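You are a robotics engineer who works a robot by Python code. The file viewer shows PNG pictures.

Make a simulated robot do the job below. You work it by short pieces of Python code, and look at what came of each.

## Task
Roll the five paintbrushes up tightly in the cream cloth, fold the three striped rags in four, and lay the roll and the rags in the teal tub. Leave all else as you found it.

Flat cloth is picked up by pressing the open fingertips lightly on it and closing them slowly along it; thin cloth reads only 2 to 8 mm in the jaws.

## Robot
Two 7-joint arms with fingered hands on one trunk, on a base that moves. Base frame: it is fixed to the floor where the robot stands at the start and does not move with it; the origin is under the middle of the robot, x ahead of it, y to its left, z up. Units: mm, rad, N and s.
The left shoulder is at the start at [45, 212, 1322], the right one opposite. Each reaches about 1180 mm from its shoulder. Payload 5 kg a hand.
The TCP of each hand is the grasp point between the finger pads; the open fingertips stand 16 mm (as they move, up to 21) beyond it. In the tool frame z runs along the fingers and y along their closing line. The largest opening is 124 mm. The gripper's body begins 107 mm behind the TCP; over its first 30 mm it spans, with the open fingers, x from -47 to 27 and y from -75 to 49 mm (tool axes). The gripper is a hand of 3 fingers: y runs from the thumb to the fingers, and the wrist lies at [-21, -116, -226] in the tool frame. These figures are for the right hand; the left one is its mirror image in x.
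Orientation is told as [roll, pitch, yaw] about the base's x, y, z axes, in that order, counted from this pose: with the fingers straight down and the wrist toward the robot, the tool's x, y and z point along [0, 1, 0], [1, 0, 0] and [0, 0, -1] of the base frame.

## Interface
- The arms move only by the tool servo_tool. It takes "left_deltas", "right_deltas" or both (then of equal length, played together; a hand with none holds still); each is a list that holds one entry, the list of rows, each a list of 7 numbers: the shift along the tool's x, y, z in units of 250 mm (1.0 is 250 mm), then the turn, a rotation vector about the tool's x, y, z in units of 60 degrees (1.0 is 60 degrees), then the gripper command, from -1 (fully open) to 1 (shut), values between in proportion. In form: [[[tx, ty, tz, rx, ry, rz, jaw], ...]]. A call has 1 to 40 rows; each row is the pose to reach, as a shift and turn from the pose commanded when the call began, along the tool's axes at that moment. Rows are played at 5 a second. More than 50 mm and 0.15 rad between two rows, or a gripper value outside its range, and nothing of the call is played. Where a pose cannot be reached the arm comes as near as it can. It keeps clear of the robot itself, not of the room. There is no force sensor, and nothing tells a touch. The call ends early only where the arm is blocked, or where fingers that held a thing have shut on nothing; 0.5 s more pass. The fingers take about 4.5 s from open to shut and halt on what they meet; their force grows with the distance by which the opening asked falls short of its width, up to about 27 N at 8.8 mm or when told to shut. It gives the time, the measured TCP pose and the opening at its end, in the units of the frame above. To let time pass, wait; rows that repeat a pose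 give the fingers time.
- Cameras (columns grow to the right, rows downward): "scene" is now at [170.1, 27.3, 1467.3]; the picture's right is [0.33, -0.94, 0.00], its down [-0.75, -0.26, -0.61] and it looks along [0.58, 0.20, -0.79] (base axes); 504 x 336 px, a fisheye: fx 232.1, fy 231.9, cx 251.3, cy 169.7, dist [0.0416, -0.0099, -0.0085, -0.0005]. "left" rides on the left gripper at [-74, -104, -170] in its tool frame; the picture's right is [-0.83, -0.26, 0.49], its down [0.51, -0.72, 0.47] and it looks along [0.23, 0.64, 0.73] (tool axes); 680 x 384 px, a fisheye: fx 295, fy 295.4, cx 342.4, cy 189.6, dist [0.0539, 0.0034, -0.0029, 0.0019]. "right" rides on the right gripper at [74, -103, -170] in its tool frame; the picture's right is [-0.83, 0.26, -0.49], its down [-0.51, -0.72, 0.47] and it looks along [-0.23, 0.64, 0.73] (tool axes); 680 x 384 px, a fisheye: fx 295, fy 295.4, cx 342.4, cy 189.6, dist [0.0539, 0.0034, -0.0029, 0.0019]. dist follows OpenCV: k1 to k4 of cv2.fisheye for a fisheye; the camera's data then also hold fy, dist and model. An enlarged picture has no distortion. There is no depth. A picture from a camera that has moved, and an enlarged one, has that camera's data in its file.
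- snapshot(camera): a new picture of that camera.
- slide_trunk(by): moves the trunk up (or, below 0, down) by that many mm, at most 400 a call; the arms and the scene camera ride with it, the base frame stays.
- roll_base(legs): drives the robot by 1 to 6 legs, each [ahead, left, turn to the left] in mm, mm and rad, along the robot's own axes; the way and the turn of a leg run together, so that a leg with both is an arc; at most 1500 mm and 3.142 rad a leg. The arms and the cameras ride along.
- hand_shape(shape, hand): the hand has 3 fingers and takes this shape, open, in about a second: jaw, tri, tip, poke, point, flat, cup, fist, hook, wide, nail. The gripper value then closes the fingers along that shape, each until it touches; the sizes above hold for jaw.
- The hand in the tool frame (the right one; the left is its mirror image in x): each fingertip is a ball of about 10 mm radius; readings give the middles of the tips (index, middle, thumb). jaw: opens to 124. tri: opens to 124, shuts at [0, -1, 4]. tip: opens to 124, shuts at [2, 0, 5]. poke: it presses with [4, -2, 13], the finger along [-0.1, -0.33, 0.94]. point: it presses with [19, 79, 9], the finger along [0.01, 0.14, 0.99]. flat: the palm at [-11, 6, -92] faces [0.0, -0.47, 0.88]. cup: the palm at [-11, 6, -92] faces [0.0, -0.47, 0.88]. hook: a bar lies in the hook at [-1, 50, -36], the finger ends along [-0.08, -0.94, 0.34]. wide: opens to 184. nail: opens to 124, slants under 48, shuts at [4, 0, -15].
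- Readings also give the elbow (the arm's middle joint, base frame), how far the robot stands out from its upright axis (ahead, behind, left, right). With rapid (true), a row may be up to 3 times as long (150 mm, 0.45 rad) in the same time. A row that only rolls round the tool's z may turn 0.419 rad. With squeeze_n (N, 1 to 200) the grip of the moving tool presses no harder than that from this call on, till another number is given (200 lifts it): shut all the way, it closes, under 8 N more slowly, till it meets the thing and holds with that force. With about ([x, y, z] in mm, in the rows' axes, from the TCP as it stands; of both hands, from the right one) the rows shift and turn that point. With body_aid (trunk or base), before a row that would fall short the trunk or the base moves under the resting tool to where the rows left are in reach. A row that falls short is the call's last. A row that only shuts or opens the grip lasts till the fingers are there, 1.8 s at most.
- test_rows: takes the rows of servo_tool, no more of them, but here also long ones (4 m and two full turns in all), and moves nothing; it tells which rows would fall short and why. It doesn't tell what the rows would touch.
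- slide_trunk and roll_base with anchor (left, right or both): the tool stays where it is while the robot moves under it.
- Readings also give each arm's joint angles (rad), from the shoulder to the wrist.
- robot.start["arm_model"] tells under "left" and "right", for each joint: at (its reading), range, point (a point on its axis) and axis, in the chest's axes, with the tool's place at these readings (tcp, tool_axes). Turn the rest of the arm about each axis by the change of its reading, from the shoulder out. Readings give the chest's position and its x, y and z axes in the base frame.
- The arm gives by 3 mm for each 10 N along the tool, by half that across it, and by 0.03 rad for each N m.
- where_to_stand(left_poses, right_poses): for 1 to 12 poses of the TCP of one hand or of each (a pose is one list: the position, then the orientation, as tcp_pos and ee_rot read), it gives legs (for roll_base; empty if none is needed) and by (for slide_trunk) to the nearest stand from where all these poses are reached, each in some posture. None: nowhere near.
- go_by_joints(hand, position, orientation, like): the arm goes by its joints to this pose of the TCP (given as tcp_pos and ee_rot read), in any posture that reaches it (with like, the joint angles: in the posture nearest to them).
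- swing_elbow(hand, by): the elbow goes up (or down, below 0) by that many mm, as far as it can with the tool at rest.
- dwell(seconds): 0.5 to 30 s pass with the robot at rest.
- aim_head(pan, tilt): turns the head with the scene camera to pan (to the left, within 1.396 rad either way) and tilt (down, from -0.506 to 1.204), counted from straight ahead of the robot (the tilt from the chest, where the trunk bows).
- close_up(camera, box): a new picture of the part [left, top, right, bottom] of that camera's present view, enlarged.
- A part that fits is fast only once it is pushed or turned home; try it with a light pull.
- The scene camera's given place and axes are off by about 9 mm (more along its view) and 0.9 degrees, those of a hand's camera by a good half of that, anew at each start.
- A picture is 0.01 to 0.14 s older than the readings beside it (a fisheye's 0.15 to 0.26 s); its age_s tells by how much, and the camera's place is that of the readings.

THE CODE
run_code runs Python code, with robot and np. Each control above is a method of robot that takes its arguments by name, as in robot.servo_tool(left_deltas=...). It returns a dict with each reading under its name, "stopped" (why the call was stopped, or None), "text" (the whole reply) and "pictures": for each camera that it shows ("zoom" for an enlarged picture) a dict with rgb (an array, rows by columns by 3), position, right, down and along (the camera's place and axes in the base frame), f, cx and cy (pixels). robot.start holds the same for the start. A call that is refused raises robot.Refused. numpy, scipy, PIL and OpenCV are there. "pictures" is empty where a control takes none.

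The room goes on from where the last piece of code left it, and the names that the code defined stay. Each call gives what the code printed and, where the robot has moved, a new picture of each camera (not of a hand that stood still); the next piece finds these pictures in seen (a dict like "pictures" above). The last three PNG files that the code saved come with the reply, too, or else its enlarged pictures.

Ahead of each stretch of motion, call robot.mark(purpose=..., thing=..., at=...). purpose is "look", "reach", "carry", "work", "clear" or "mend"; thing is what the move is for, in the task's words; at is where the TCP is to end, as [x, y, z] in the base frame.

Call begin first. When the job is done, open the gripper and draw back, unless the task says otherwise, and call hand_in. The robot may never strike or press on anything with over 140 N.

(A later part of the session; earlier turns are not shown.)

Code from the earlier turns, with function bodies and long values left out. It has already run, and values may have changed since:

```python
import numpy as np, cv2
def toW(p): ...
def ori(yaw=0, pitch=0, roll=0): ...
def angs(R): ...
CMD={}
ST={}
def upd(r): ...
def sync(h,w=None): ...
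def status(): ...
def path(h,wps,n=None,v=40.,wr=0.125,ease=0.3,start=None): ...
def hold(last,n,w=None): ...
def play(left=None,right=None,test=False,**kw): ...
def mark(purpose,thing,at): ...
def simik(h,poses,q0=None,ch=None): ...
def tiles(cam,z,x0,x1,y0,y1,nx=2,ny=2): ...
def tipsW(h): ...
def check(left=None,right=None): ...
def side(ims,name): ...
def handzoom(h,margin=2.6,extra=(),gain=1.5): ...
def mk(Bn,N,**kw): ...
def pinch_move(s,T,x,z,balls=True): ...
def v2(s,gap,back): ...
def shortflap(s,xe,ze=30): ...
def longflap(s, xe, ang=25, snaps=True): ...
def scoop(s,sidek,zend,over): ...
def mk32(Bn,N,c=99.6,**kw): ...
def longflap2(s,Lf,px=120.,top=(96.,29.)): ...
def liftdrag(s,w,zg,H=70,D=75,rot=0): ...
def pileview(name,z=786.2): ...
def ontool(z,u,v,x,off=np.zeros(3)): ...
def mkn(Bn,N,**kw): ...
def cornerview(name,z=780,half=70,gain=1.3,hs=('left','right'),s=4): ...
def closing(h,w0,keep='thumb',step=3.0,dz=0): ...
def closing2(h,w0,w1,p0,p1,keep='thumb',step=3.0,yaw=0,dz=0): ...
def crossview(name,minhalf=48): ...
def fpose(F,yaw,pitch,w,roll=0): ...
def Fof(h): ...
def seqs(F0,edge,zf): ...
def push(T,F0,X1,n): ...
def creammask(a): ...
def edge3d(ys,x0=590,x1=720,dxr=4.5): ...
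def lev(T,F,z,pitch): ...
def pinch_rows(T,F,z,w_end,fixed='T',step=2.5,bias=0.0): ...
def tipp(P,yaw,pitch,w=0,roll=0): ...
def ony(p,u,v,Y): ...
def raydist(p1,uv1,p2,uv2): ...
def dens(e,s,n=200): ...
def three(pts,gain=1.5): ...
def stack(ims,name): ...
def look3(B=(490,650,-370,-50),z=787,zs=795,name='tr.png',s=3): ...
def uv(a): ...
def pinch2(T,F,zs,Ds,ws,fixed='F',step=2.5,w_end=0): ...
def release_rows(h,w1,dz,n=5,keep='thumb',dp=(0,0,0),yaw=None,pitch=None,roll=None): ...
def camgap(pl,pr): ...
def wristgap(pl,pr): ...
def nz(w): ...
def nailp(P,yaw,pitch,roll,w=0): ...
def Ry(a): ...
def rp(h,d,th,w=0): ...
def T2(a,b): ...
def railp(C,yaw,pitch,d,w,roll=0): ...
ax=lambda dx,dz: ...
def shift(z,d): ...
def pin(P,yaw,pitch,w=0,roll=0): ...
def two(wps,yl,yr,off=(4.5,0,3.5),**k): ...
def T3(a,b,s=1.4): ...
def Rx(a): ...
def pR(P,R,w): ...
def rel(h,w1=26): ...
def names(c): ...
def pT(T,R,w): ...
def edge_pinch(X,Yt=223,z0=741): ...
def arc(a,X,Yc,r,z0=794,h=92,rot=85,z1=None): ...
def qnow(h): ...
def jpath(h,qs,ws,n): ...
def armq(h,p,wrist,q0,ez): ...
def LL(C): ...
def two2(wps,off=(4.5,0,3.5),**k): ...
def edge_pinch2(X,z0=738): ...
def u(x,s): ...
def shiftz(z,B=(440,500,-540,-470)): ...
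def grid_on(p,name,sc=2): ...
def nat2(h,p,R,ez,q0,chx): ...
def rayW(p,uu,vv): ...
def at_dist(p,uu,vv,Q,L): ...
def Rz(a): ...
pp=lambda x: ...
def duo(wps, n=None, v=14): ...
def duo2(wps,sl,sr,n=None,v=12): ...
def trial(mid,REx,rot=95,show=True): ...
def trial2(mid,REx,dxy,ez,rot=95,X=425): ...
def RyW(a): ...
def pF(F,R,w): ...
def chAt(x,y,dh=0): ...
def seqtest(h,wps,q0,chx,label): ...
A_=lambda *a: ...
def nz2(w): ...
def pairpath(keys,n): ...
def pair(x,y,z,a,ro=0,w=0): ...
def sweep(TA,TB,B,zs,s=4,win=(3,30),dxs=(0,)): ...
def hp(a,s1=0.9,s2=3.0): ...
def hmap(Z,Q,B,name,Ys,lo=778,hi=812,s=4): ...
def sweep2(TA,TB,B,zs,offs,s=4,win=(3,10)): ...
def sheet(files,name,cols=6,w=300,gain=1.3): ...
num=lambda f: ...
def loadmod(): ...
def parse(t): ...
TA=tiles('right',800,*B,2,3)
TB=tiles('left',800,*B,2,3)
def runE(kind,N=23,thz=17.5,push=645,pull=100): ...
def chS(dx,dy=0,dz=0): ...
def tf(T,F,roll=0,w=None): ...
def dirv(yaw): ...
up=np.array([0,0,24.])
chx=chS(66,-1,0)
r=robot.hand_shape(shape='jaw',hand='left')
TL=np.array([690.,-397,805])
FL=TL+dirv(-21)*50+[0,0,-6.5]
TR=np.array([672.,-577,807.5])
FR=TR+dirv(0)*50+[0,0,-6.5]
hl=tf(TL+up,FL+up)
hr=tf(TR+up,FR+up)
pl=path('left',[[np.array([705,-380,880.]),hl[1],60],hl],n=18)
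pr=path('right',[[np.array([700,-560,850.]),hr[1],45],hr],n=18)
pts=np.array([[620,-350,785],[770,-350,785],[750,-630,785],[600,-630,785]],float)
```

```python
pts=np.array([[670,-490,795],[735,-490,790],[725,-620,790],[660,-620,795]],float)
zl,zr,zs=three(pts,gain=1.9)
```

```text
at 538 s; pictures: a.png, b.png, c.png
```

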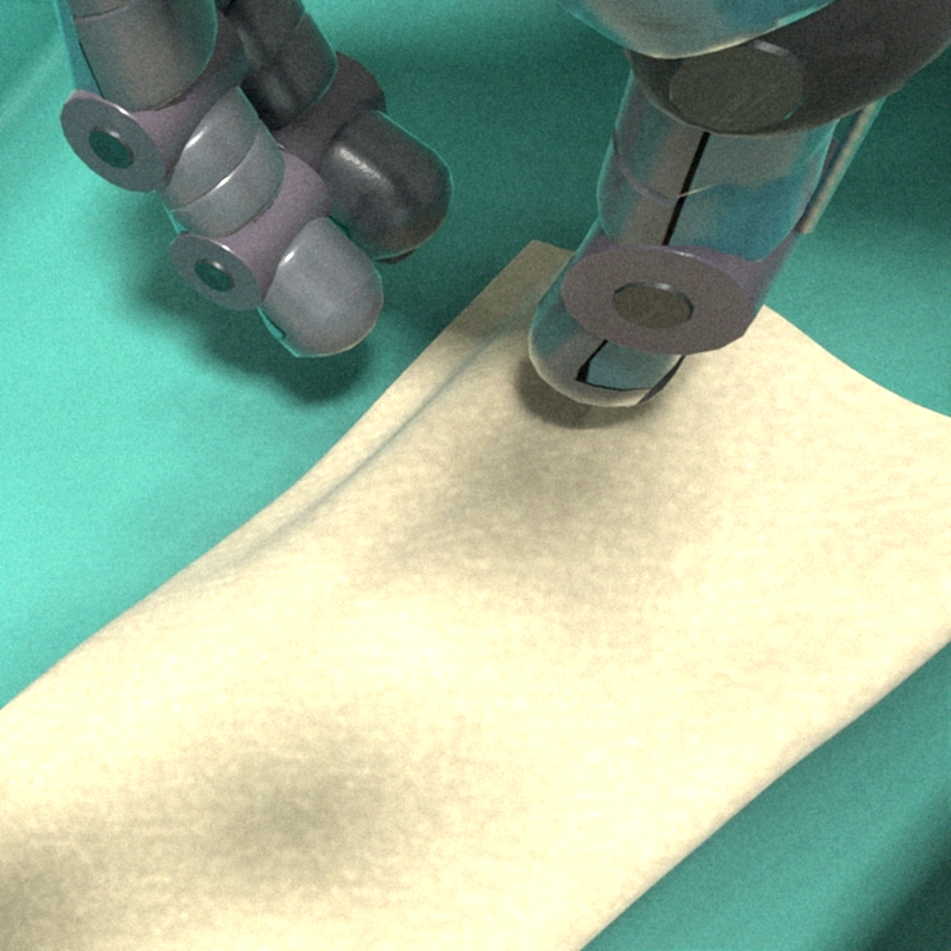

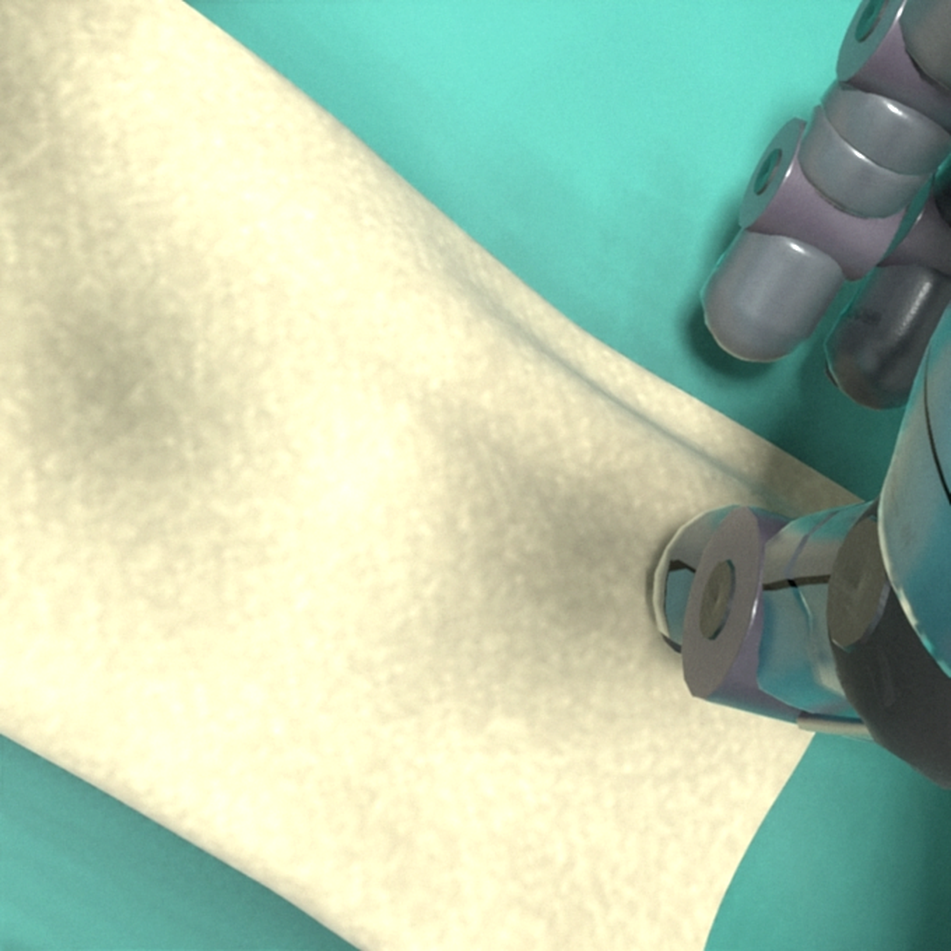

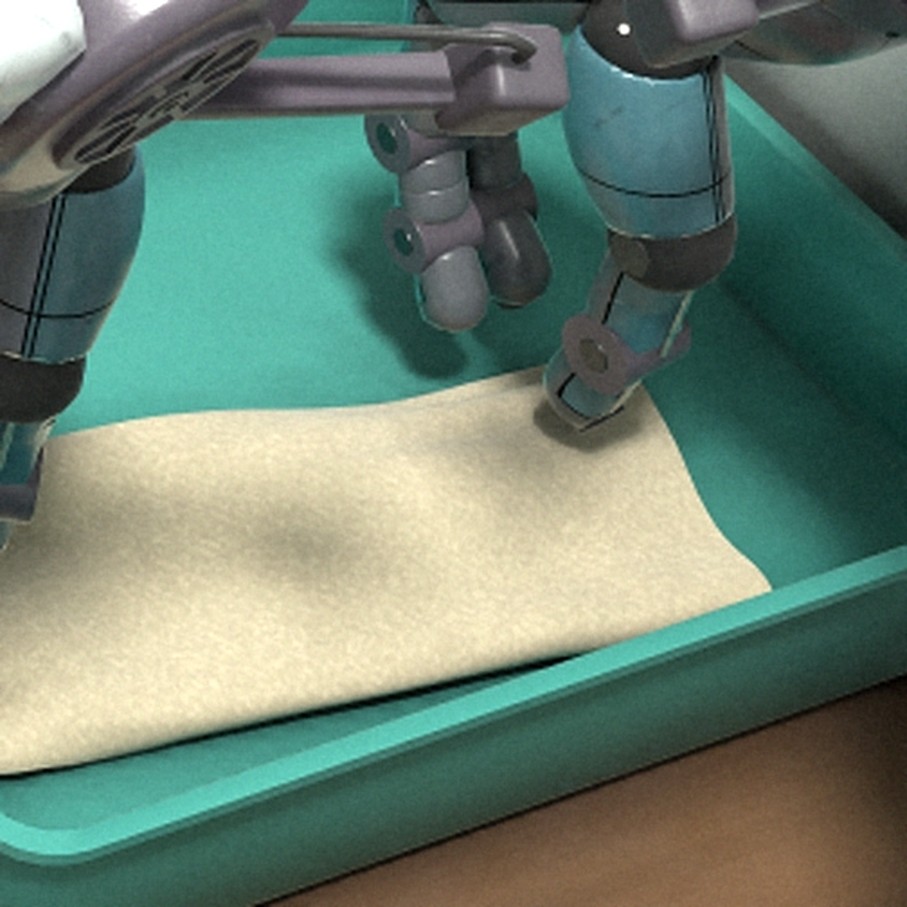

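```python
B=(600,760,-630,-340)
TC=tiles('right',800,*B,2,3); TD=tiles('left',800,*B,2,3); TS=tiles('scene',800,*B,1,2)
print(TC[0]['position'],TD[0]['position'],TS[0]['position'])
def bestoff(T1,T2,dirn,rng=np.arange(-7,7.1,1),zs=np.arange(770,830,2.),reg=(slice(70,230),slice(150,330))):
    offs=[(d*dirn[0],d*dirn[1]) for d in rng]; C=sweep2(T1,T2,B,zs,offs,s=2,win=(6,12))
    m=C.max(0)[(slice(None),)+reg].mean((1,2)); k=m.argmax(); return rng[k],m.round(2),np.median(zs[C[:,k].argmax(0)][reg])
def perp(T1,T2):
    d=(T1[0]['position']-T2[0]['position'])[:2]; d/=np.linalg.norm(d); return np.array([-d[1],d[0]])
for nm,T1,T2 in (('oldR-newR',TA,TC),('oldL-newL',TB,TD),('newR-newL',TC,TD),('newR-oldL',TC,TB)):
    n_=perp(T1,T2); o,m,z=bestoff(T1,T2,n_); print(nm,n_.round(2),o,(m*100).tolist(),z)
```

```text
[ 617.8 -500.4 1012.1] [ 611.  -444.1 1014.9] [ 192.6  -38.9 1480.9]
oldR-newR [-0.8  0.6] -1.0 [18.0, 17.0, 17.0, 17.0, 18.0, 17.0, 52.0, 32.0, 19.0, 17.0, 17.0, 19.0, 20.0, 18.0, 17.0] 802.0
oldL-newL [-0.9 -0.3] -2.0 [18.0, 17.0, 18.0, 18.0, 20.0, 50.0, 38.0, 16.0, 16.0, 17.0, 17.0, 19.0, 19.0, 18.0, 16.0] 794.0
newR-newL [1.  0.1] -2.0 [19.0, 20.0, 19.0, 19.0, 52.999996185302734, 69.0, 30.000001907348633, 16.0, 17.0, 18.0, 18.0, 18.0, 18.0, 18.0, 17.0] 788.0
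newR-oldL [1.  0.3] -4.0 [18.0, 18.0, 26.0, 36.0, 35.0, 19.0, 17.0, 17.0, 17.0, 18.0, 18.0, 17.0, 18.0, 18.0, 17.0] 790.0
at 538 s; pictures: 1613_zoom.png, 1615_zoom.png, 1616_zoom.png
```

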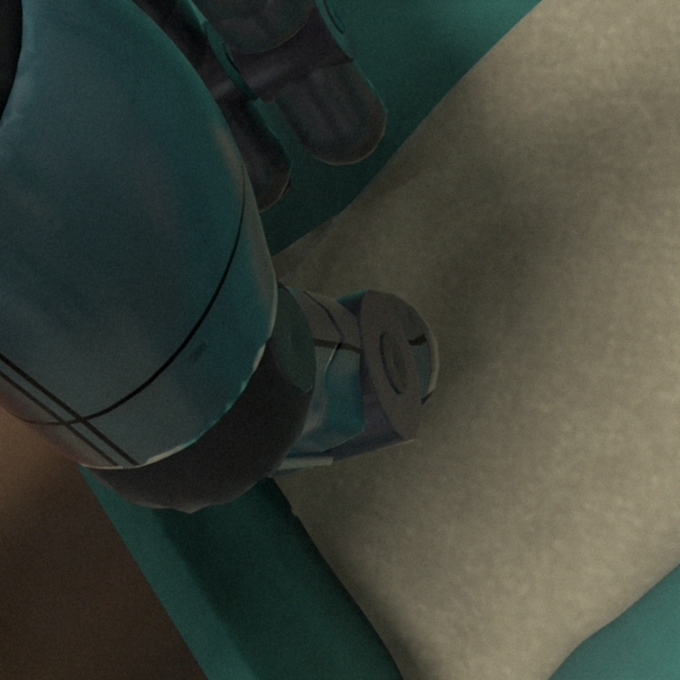

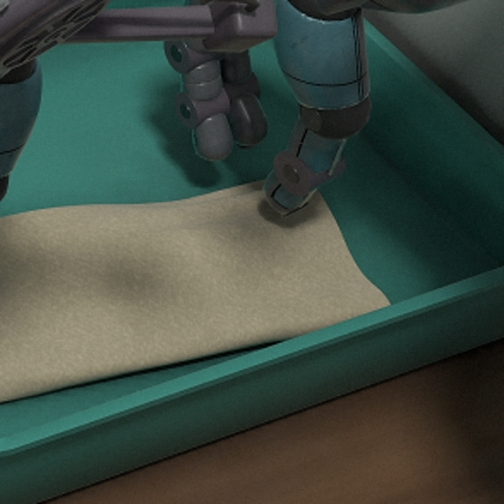

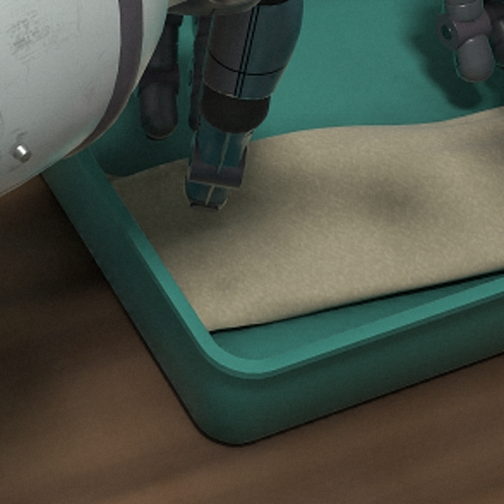

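```python
def hm(T1,T2,o,zs,name,lo,hi,Ys=(-400,-430,-470,-510,-540,-570,-600)):
    n_=perp(T1,T2); C=sweep2(T1,T2,B,zs,[tuple(n_*d) for d in (o-.6,o,o+.6)],s=4,win=(4,10)).max(1)
    Z=zs[C.argmax(0)]; Q=C.max(0); hmap(Z,Q,B,name,list(Ys),lo=lo,hi=hi); return Z,Q
Z1,Q1=hm(TA,TC,-0.7,np.arange(782,822,0.75),'a.png',788,818)
Z2,Q2=hm(TC,TD,-2.3,np.arange(765,812,0.75),'b.png',776,806)
Z3,Q3=hm(TB,TD,-1.6,np.arange(775,815,0.75),'c.png',782,812)
```

```text
at 538 s; pictures: a.png, b.png, c.png
```

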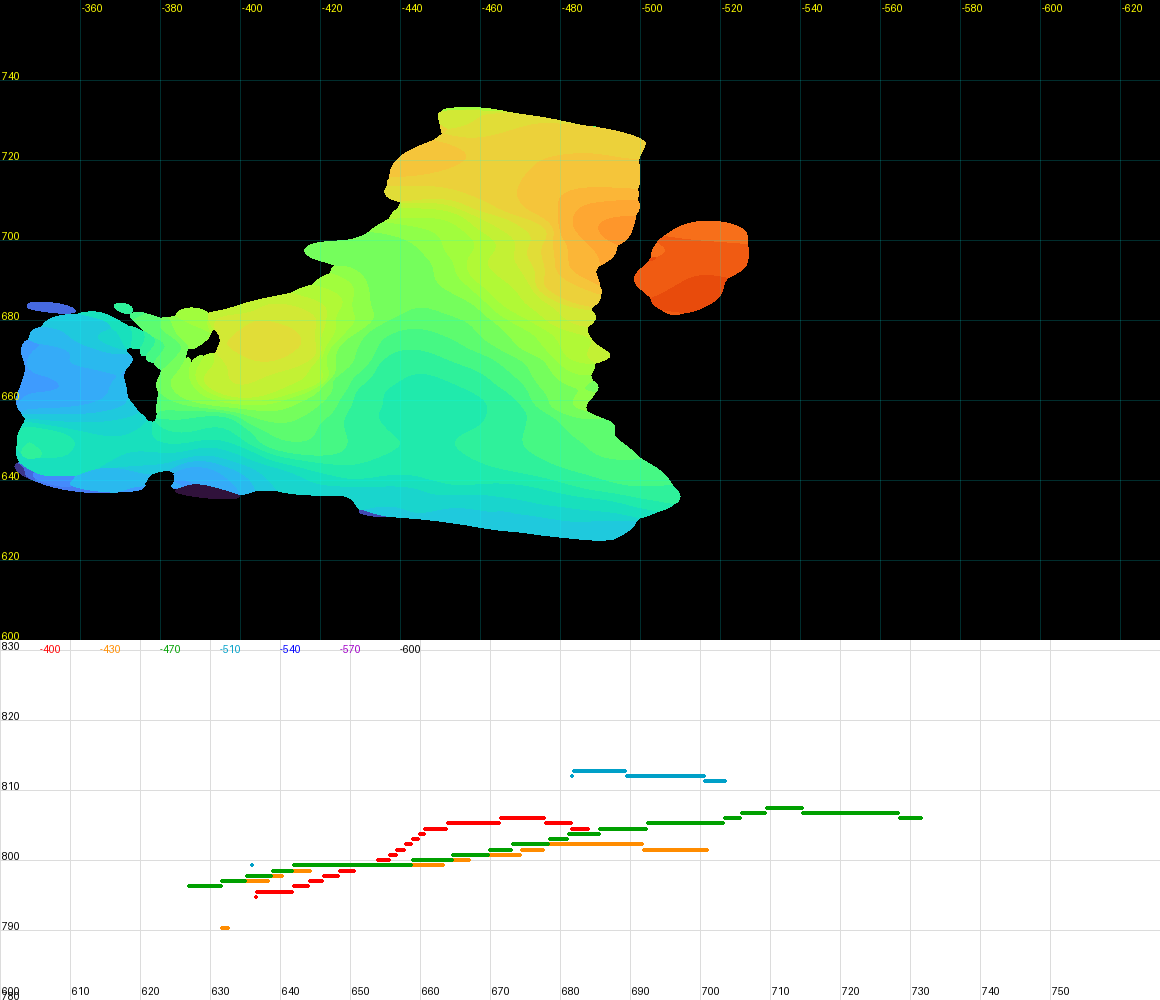

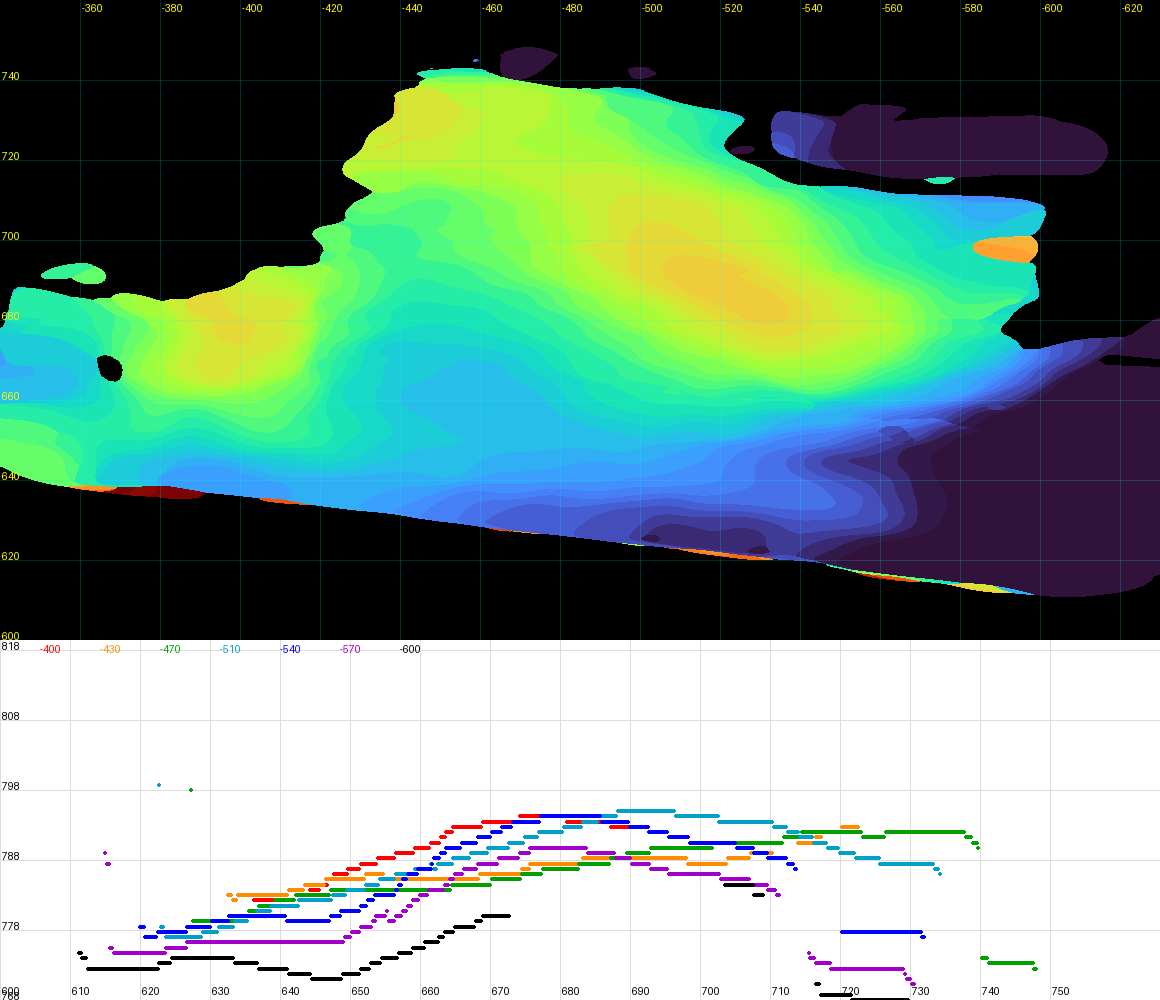

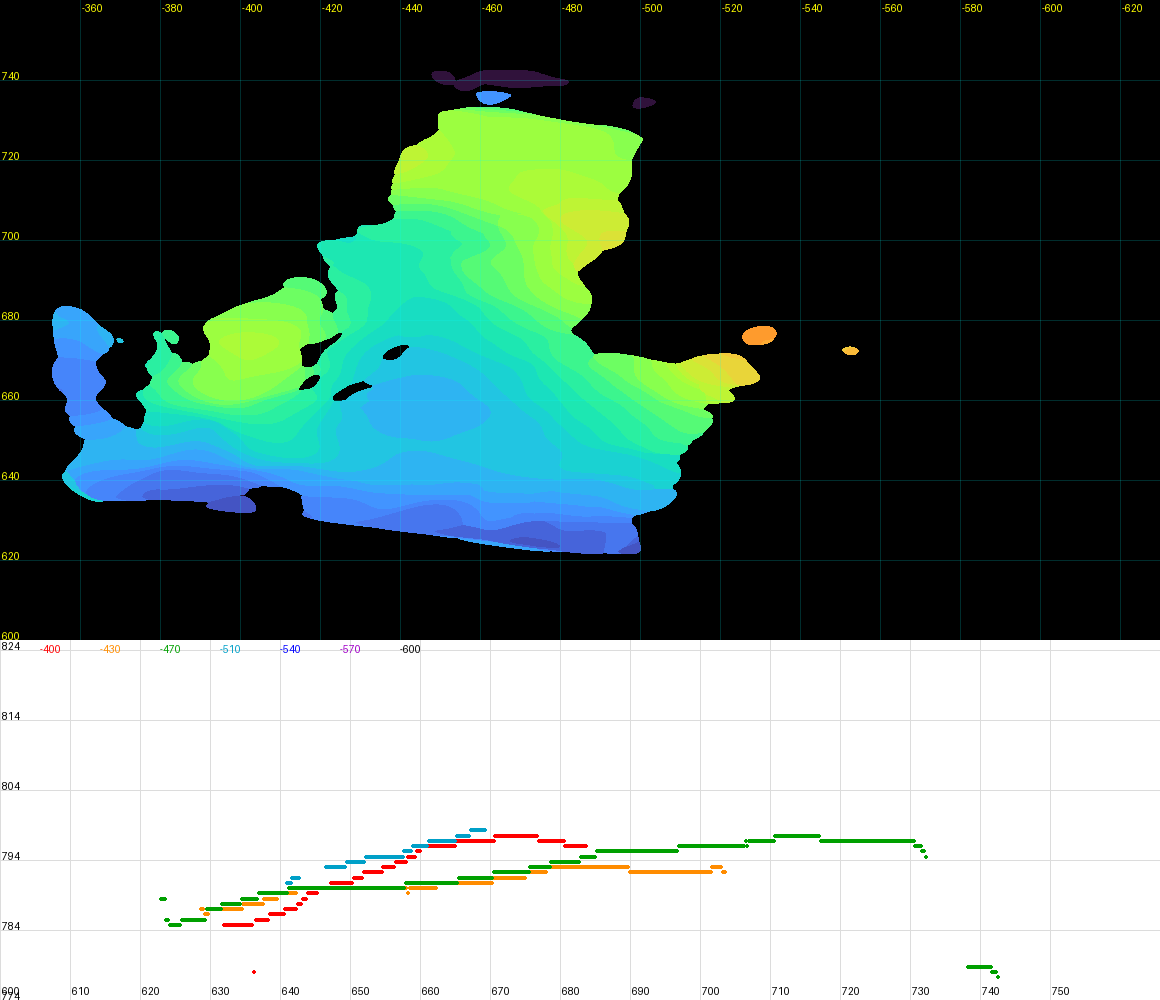

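```python
def sweepF(T0,T1,F0,yaw,dzs,w_end=0,step=2.8,low=12):
    """fingers sweep to the thumb; dzs: height of the fingers under the thumb at the end"""
    T0=np.asarray(T0,float); T1=np.asarray(T1,float); F0=np.asarray(F0,float); d=dirv(yaw); L0=(F0-T0)@d; L1=np.sqrt((20+w_end)**2-dzs**2)
    n=int(np.ceil((L0-L1)/step)); out=[]
    for k in range(1,n+1):
        f=k/n; L=L0+(L1-L0)*f; T=T0+(T1-T0)*f; g=np.clip((L0-L-low)/(L0-L1-low),0,1)
        F=T+d*L; F[2]=F0[2]+(T1[2]-dzs-F0[2])*g; out.append(tf(T,F))
    return out
TL=np.array([688.,-396,808]); FL=TL+dirv(-21)*61; FL[2]=798.5
TR=np.array([676.,-577,819]); FR=TR+dirv(0)*55; FR[2]=801
pl=path('left',[tf(TL+[0,0,12],FL+[0,0,14]),tf(TL,FL)],n=7); pr=path('right',[tf(TR+[0,0,7],FR+[0,0,14]),tf(TR,FR)],n=7)
print(camgap(pl,pr),angs(pl[-1][1]),angs(pr[-1][1]))
mark('mend','loosened cream cloth: pinch its top fold',pr[-1][0])
play(pl,pr); status(); print(tipsW('left'),tipsW('right'))
crossview('cv.png',60); side([handzoom('left'),handzoom('right')],'hz.png')
```

```text
57.677699100403615 [-21.    8.9   0. ] [ 0.  18.1  0. ]
left W [ 717.  -406.8  807.1] ypr [-21.    8.6   0.1] w 40.4 | cmd-meas [ 0.1 -0.3  0.5] [-0.   0.3 -0. ] elbow [ 485.   47. 1123.] q [1.44, -0.15, -1.48, 0.93, 0.7, -1.14, 1.01]
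right W [ 706.2 -576.6  814.1] ypr [ 0.1 18.1  0.2] w 37.6 | cmd-meas [-1.3 -0.4  0.1] [-0.2  0.  -0. ] elbow [ 234. -505. 1033.] q [0.98, 0.62, -0.34, 1.15, 0.76, -1.38, -0.16]
t 539.7 stopped None trunk [-509.0, 54.0]
[[ 741.  -425.5  796.9]
 [ 750.6 -402.4  798.2]
 [ 687.5 -396.4  808. ]] [[ 732.9 -567.   799.9]
 [ 732.3 -592.3  800.5]
 [ 676.7 -577.   819.4]]
at 540 s; pictures: scene, right, left, cv.png, hz.png
```

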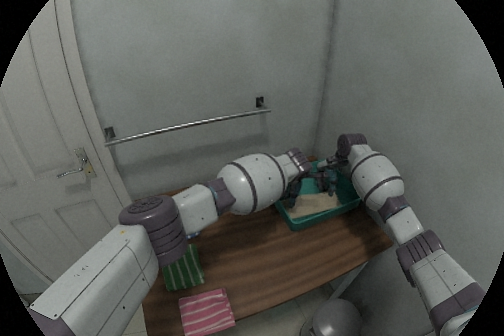

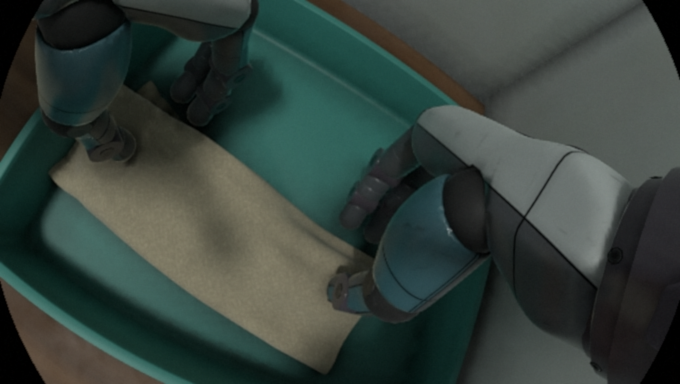

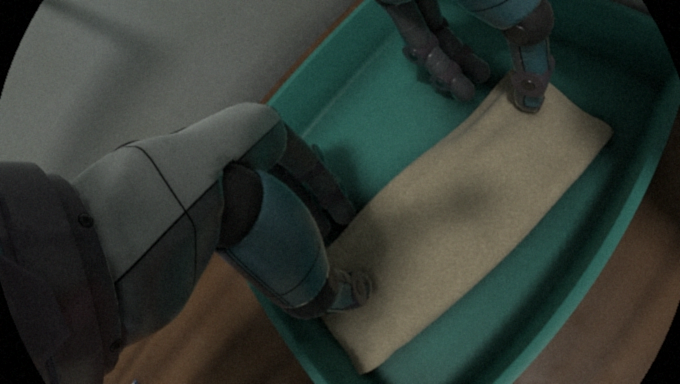

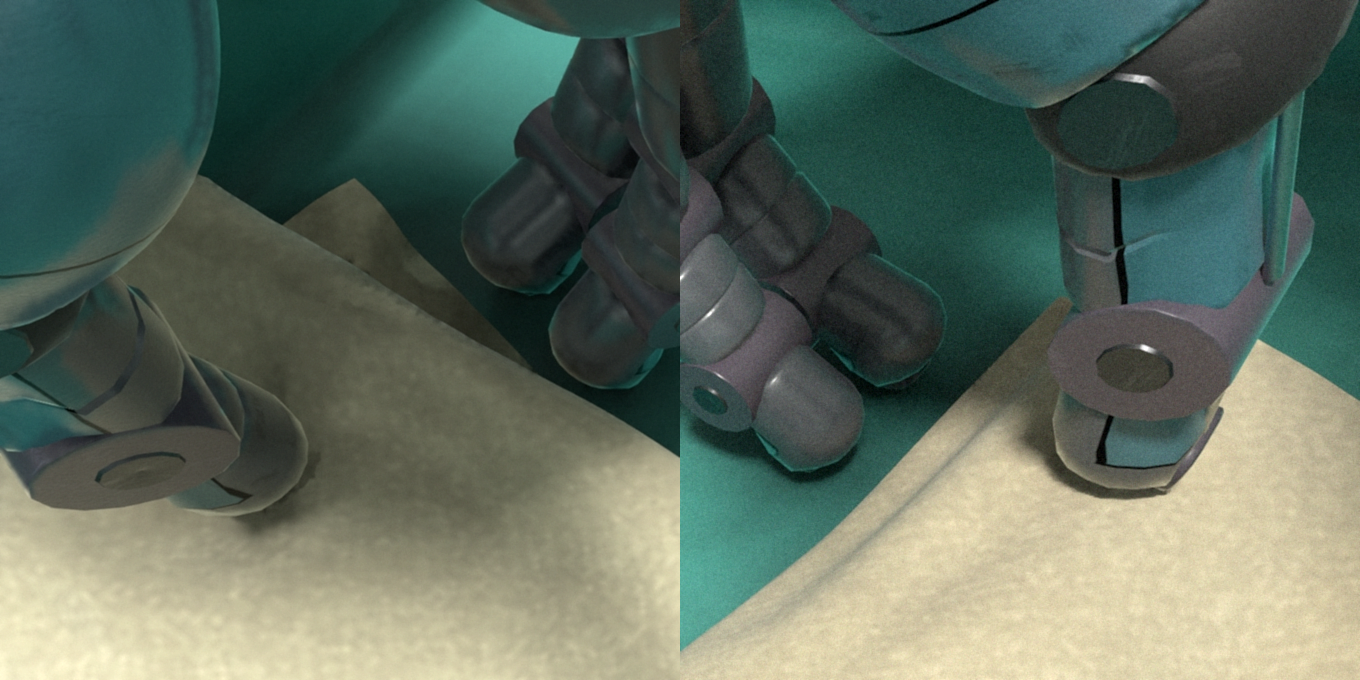

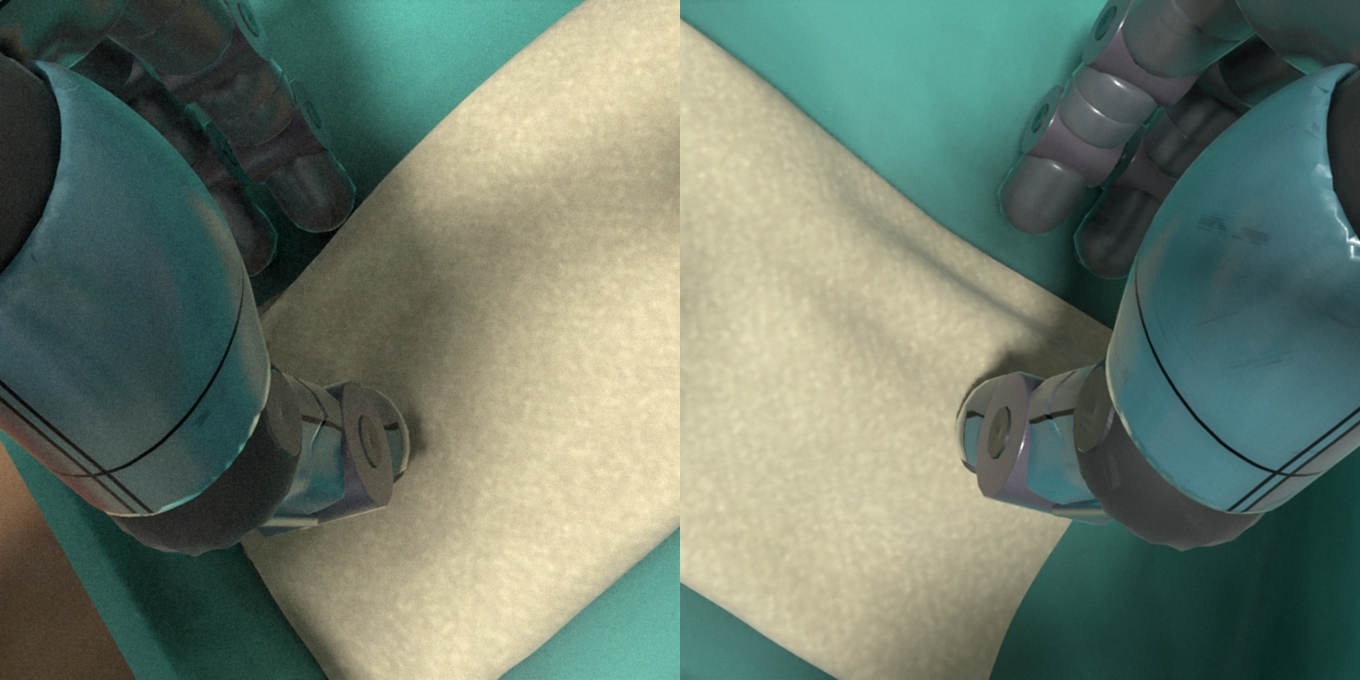

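```python
SL=sweepF(TL,TL+[2,0,-3],FL,-21,3.5,step=2.9,low=16); SR=sweepF(TR,TR+[-1,0,-10],FR,0,3.5,step=2.5,low=14)
print(len(SL),len(SR),[round(x[2]) for x in SL],[round(x[2]) for x in SR],camgap(SL,SR))
kl=sum(x[2]>11 for x in SL); kr=sum(x[2]>11 for x in SR)
play(SL[:kl],SR[:kr]); status(); print(tipsW('left'),tipsW('right'))
crossview('cv.png',60); side([handzoom('left',3.5),handzoom('right',3.5)],'hz.png')
```

```text
15 15 [39, 36, 33, 31, 28, 25, 22, 20, 17, 14, 11, 8, 6, 3, 0] [35, 33, 31, 28, 26, 23, 21, 18, 15, 13, 10, 8, 5, 3, 0] 60.846274677262315
left W [ 704.  -401.7  807. ] ypr [-21.   10.3   0.1] w 8.8 | cmd-meas [ 0.5 -0.1  0.3] [-0.1  0.1  0.1] elbow [ 488.   53. 1124.] q [1.44, -0.14, -1.49, 0.96, 0.73, -1.17, 1.02]
right W [ 693.1 -577.1  811.6] ypr [-0.  16.8 -0.2] w 11.4 | cmd-meas [-0.7  0.1  0.3] [ 0.2 -0.3 -0. ] elbow [ 214. -511. 1025.] q [0.93, 0.64, -0.32, 1.22, 0.76, -1.36, -0.15]
t 542.4 stopped None trunk [-509.0, 54.0]
[[ 711.7 -412.6  801.8]
 [ 720.  -390.5  801.7]
 [ 694.8 -399.8  806.1]] [[ 703.9 -568.9  806.2]
 [ 705.4 -593.   804.5]
 [ 685.  -576.3  813. ]]
at 543 s; pictures: scene, right, left, cv.png, hz.png
```

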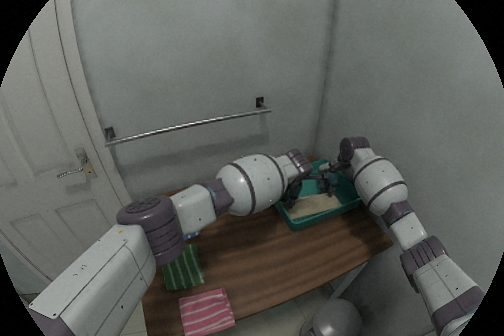

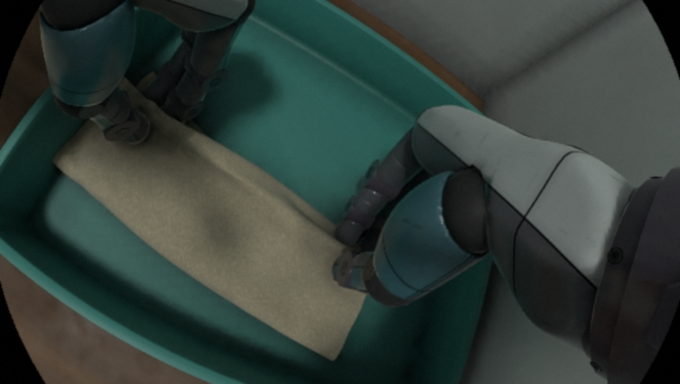

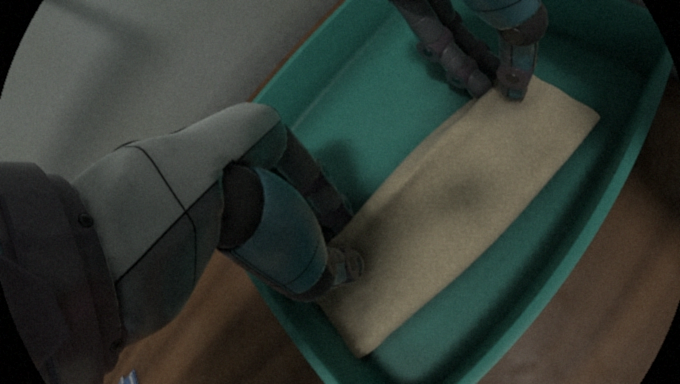

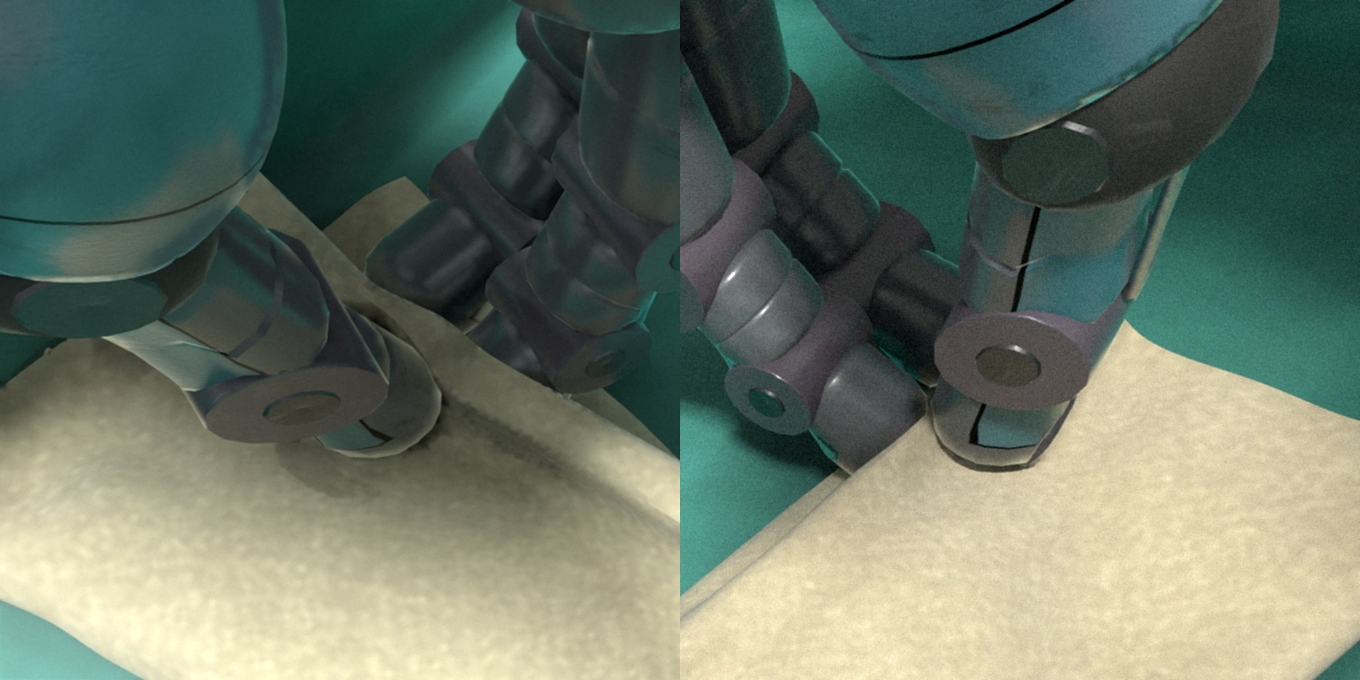

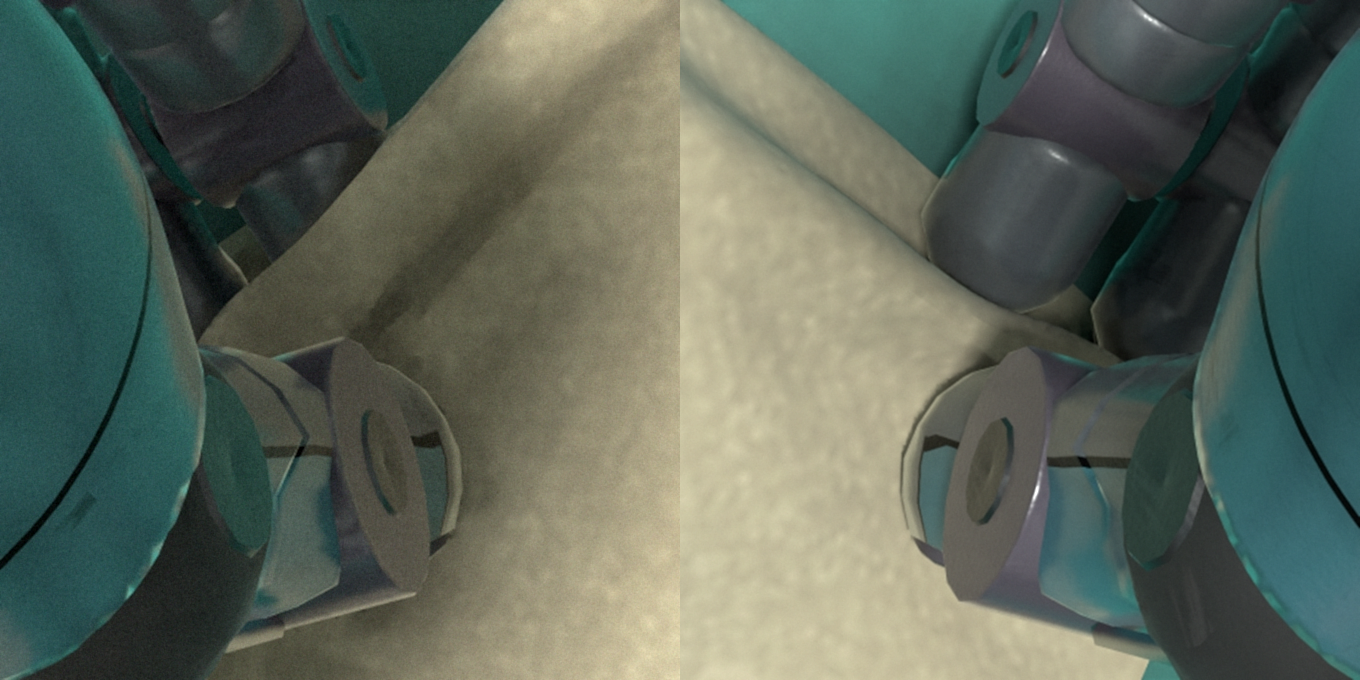

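```python
pts=np.array([[680,-400,800],[745,-400,790],[725,-590,790],[670,-590,800]],float)
zl,zr,zs=three(pts,gain=1.5)
```

```text
at 543 s; pictures: a.png, b.png, c.png
```

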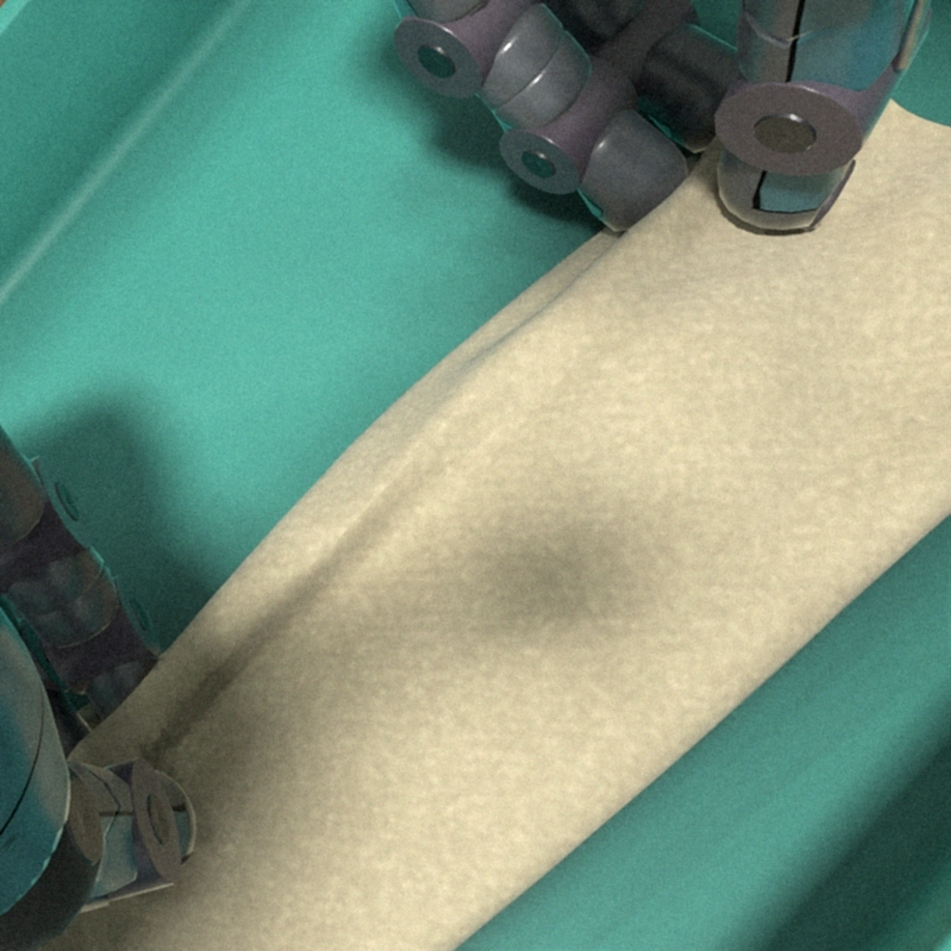

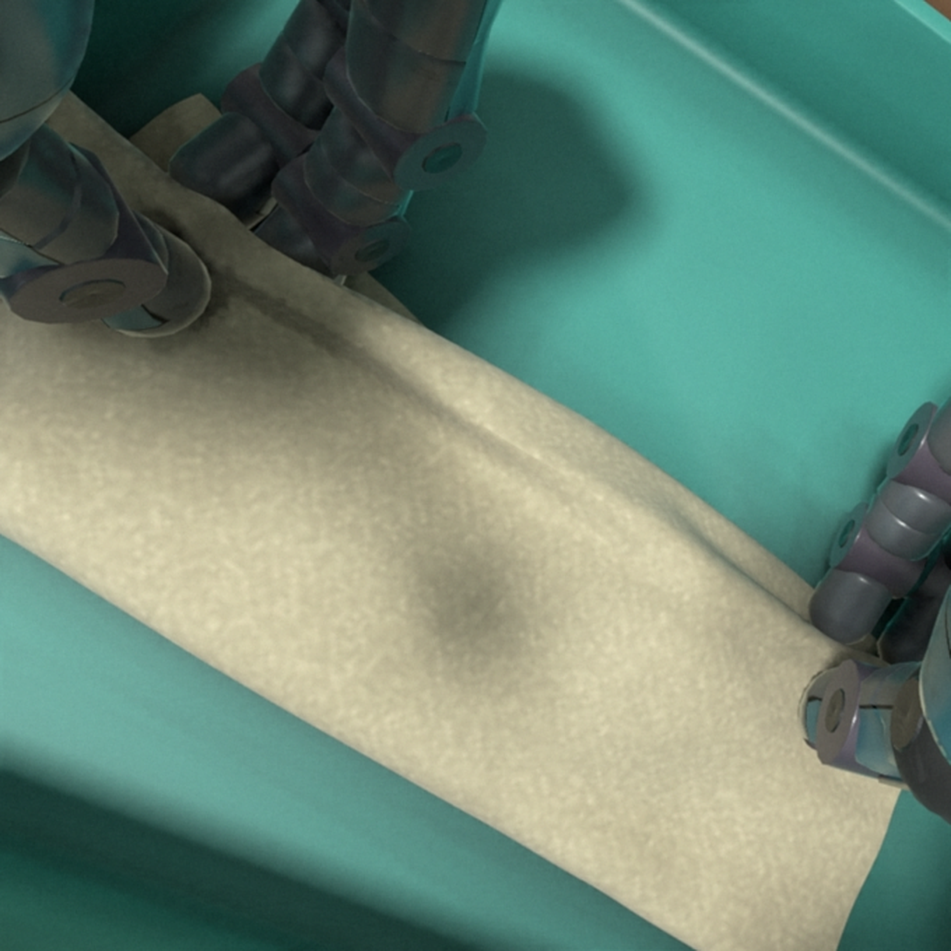

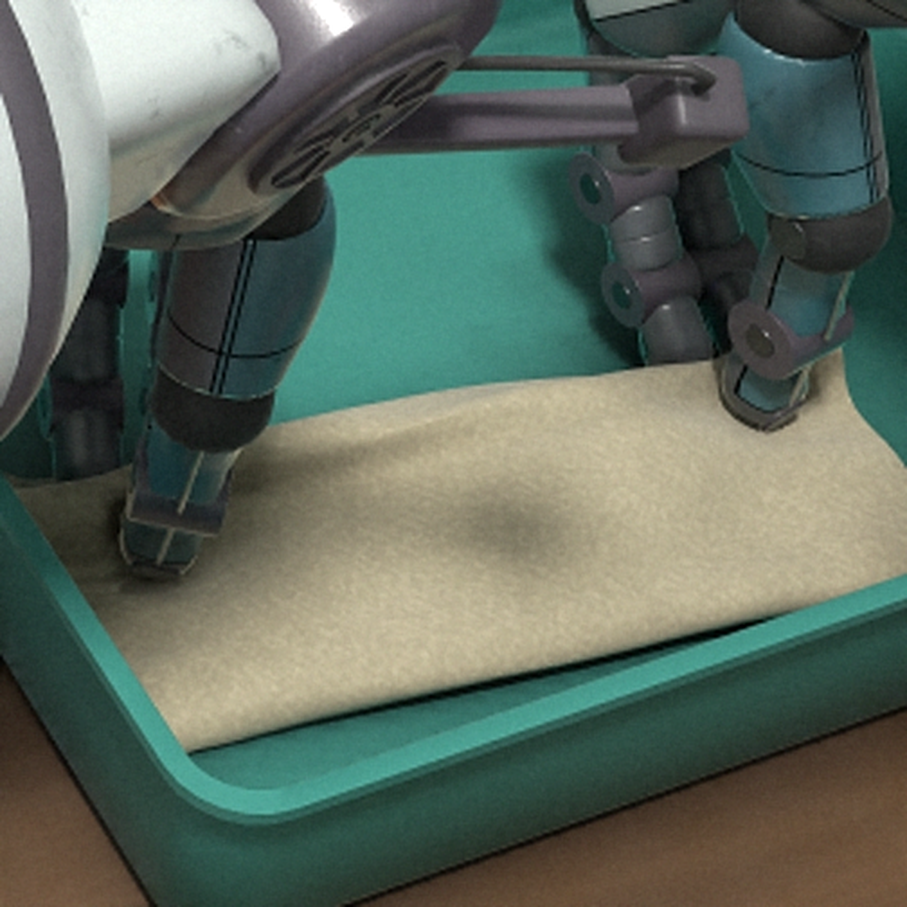

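```python
SL2=SL[kl:]; T_=SR[kr-1][0]+SR[kr-1][1]@np.array([0,-(SR[kr-1][2]/2+10),4.4]); F_=SR[kr-1][0]+SR[kr-1][1]@np.array([0,(SR[kr-1][2]/2+10),4.4]); print(T_,F_)
SR2=[tf(T_+np.array([3,0,-5.5])*min(1,f*1.6),F_+np.array([-8.5,0,1.5])*f) for f in np.linspace(0,1,6)[1:]]; SR2[-1][2]=0
print([round(x[2],1) for x in SR2],angs(SR2[-1][1]))
pl=SL2+hold(SL2[-1],3); pr=SR2+hold(SR2[-1],3)
pl+=path('left',[[pl[-1][0]+[-4,0,20],None,0]],start=pl[-1],n=5); pr+=path('right',[[pr[-1][0]+[-4,0,20],None,0]],start=pr[-1],n=5)
play(pl,pr); status(); print(tipsW('left'),tipsW('right'))
pts=np.array([[640,-380,800],[745,-380,800],[725,-610,800],[630,-610,800]],float)
zl,zr,zs=three(pts,gain=1.5)
```

```text
[ 675.3 -577.   812.3] [ 706.8 -577.   803. ]
[np.float64(9.7), np.float64(6.7), np.float64(3.7), np.float64(1.8), 0] [0.  6.6 0. ]
left W [ 695.6 -399.4  827.9] ypr [-21.   10.4   0.1] w 0.0 | cmd-meas [ 0.3 -0.4 -0.3] [-0.2 -0.3  0.1] elbow [ 495.   62. 1129.] q [1.45, -0.11, -1.47, 1.03, 0.72, -1.22, 1.04]
right W [ 685.9 -577.1  829.8] ypr [-0.   6.9 -0.1] w 4.2 | cmd-meas [-1.   0.1  0.2] [ 0.1 -0.2 -0. ] elbow [ 165. -522. 1009.] q [0.8, 0.69, -0.23, 1.38, 0.79, -1.24, -0.13]
t 546.5 stopped None trunk [-509.0, 54.0]
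[[ 697.8 -408.8  820.9]
 [ 703.5 -385.5  823.2]
 [ 685.7 -394.7  825.2]] [[ 697.4 -569.8  824.7]
 [ 691.3 -592.9  827.8]
 [ 679.4 -576.2  829.8]]
at 547 s; pictures: scene, right, left, a.png, b.png, c.png
```

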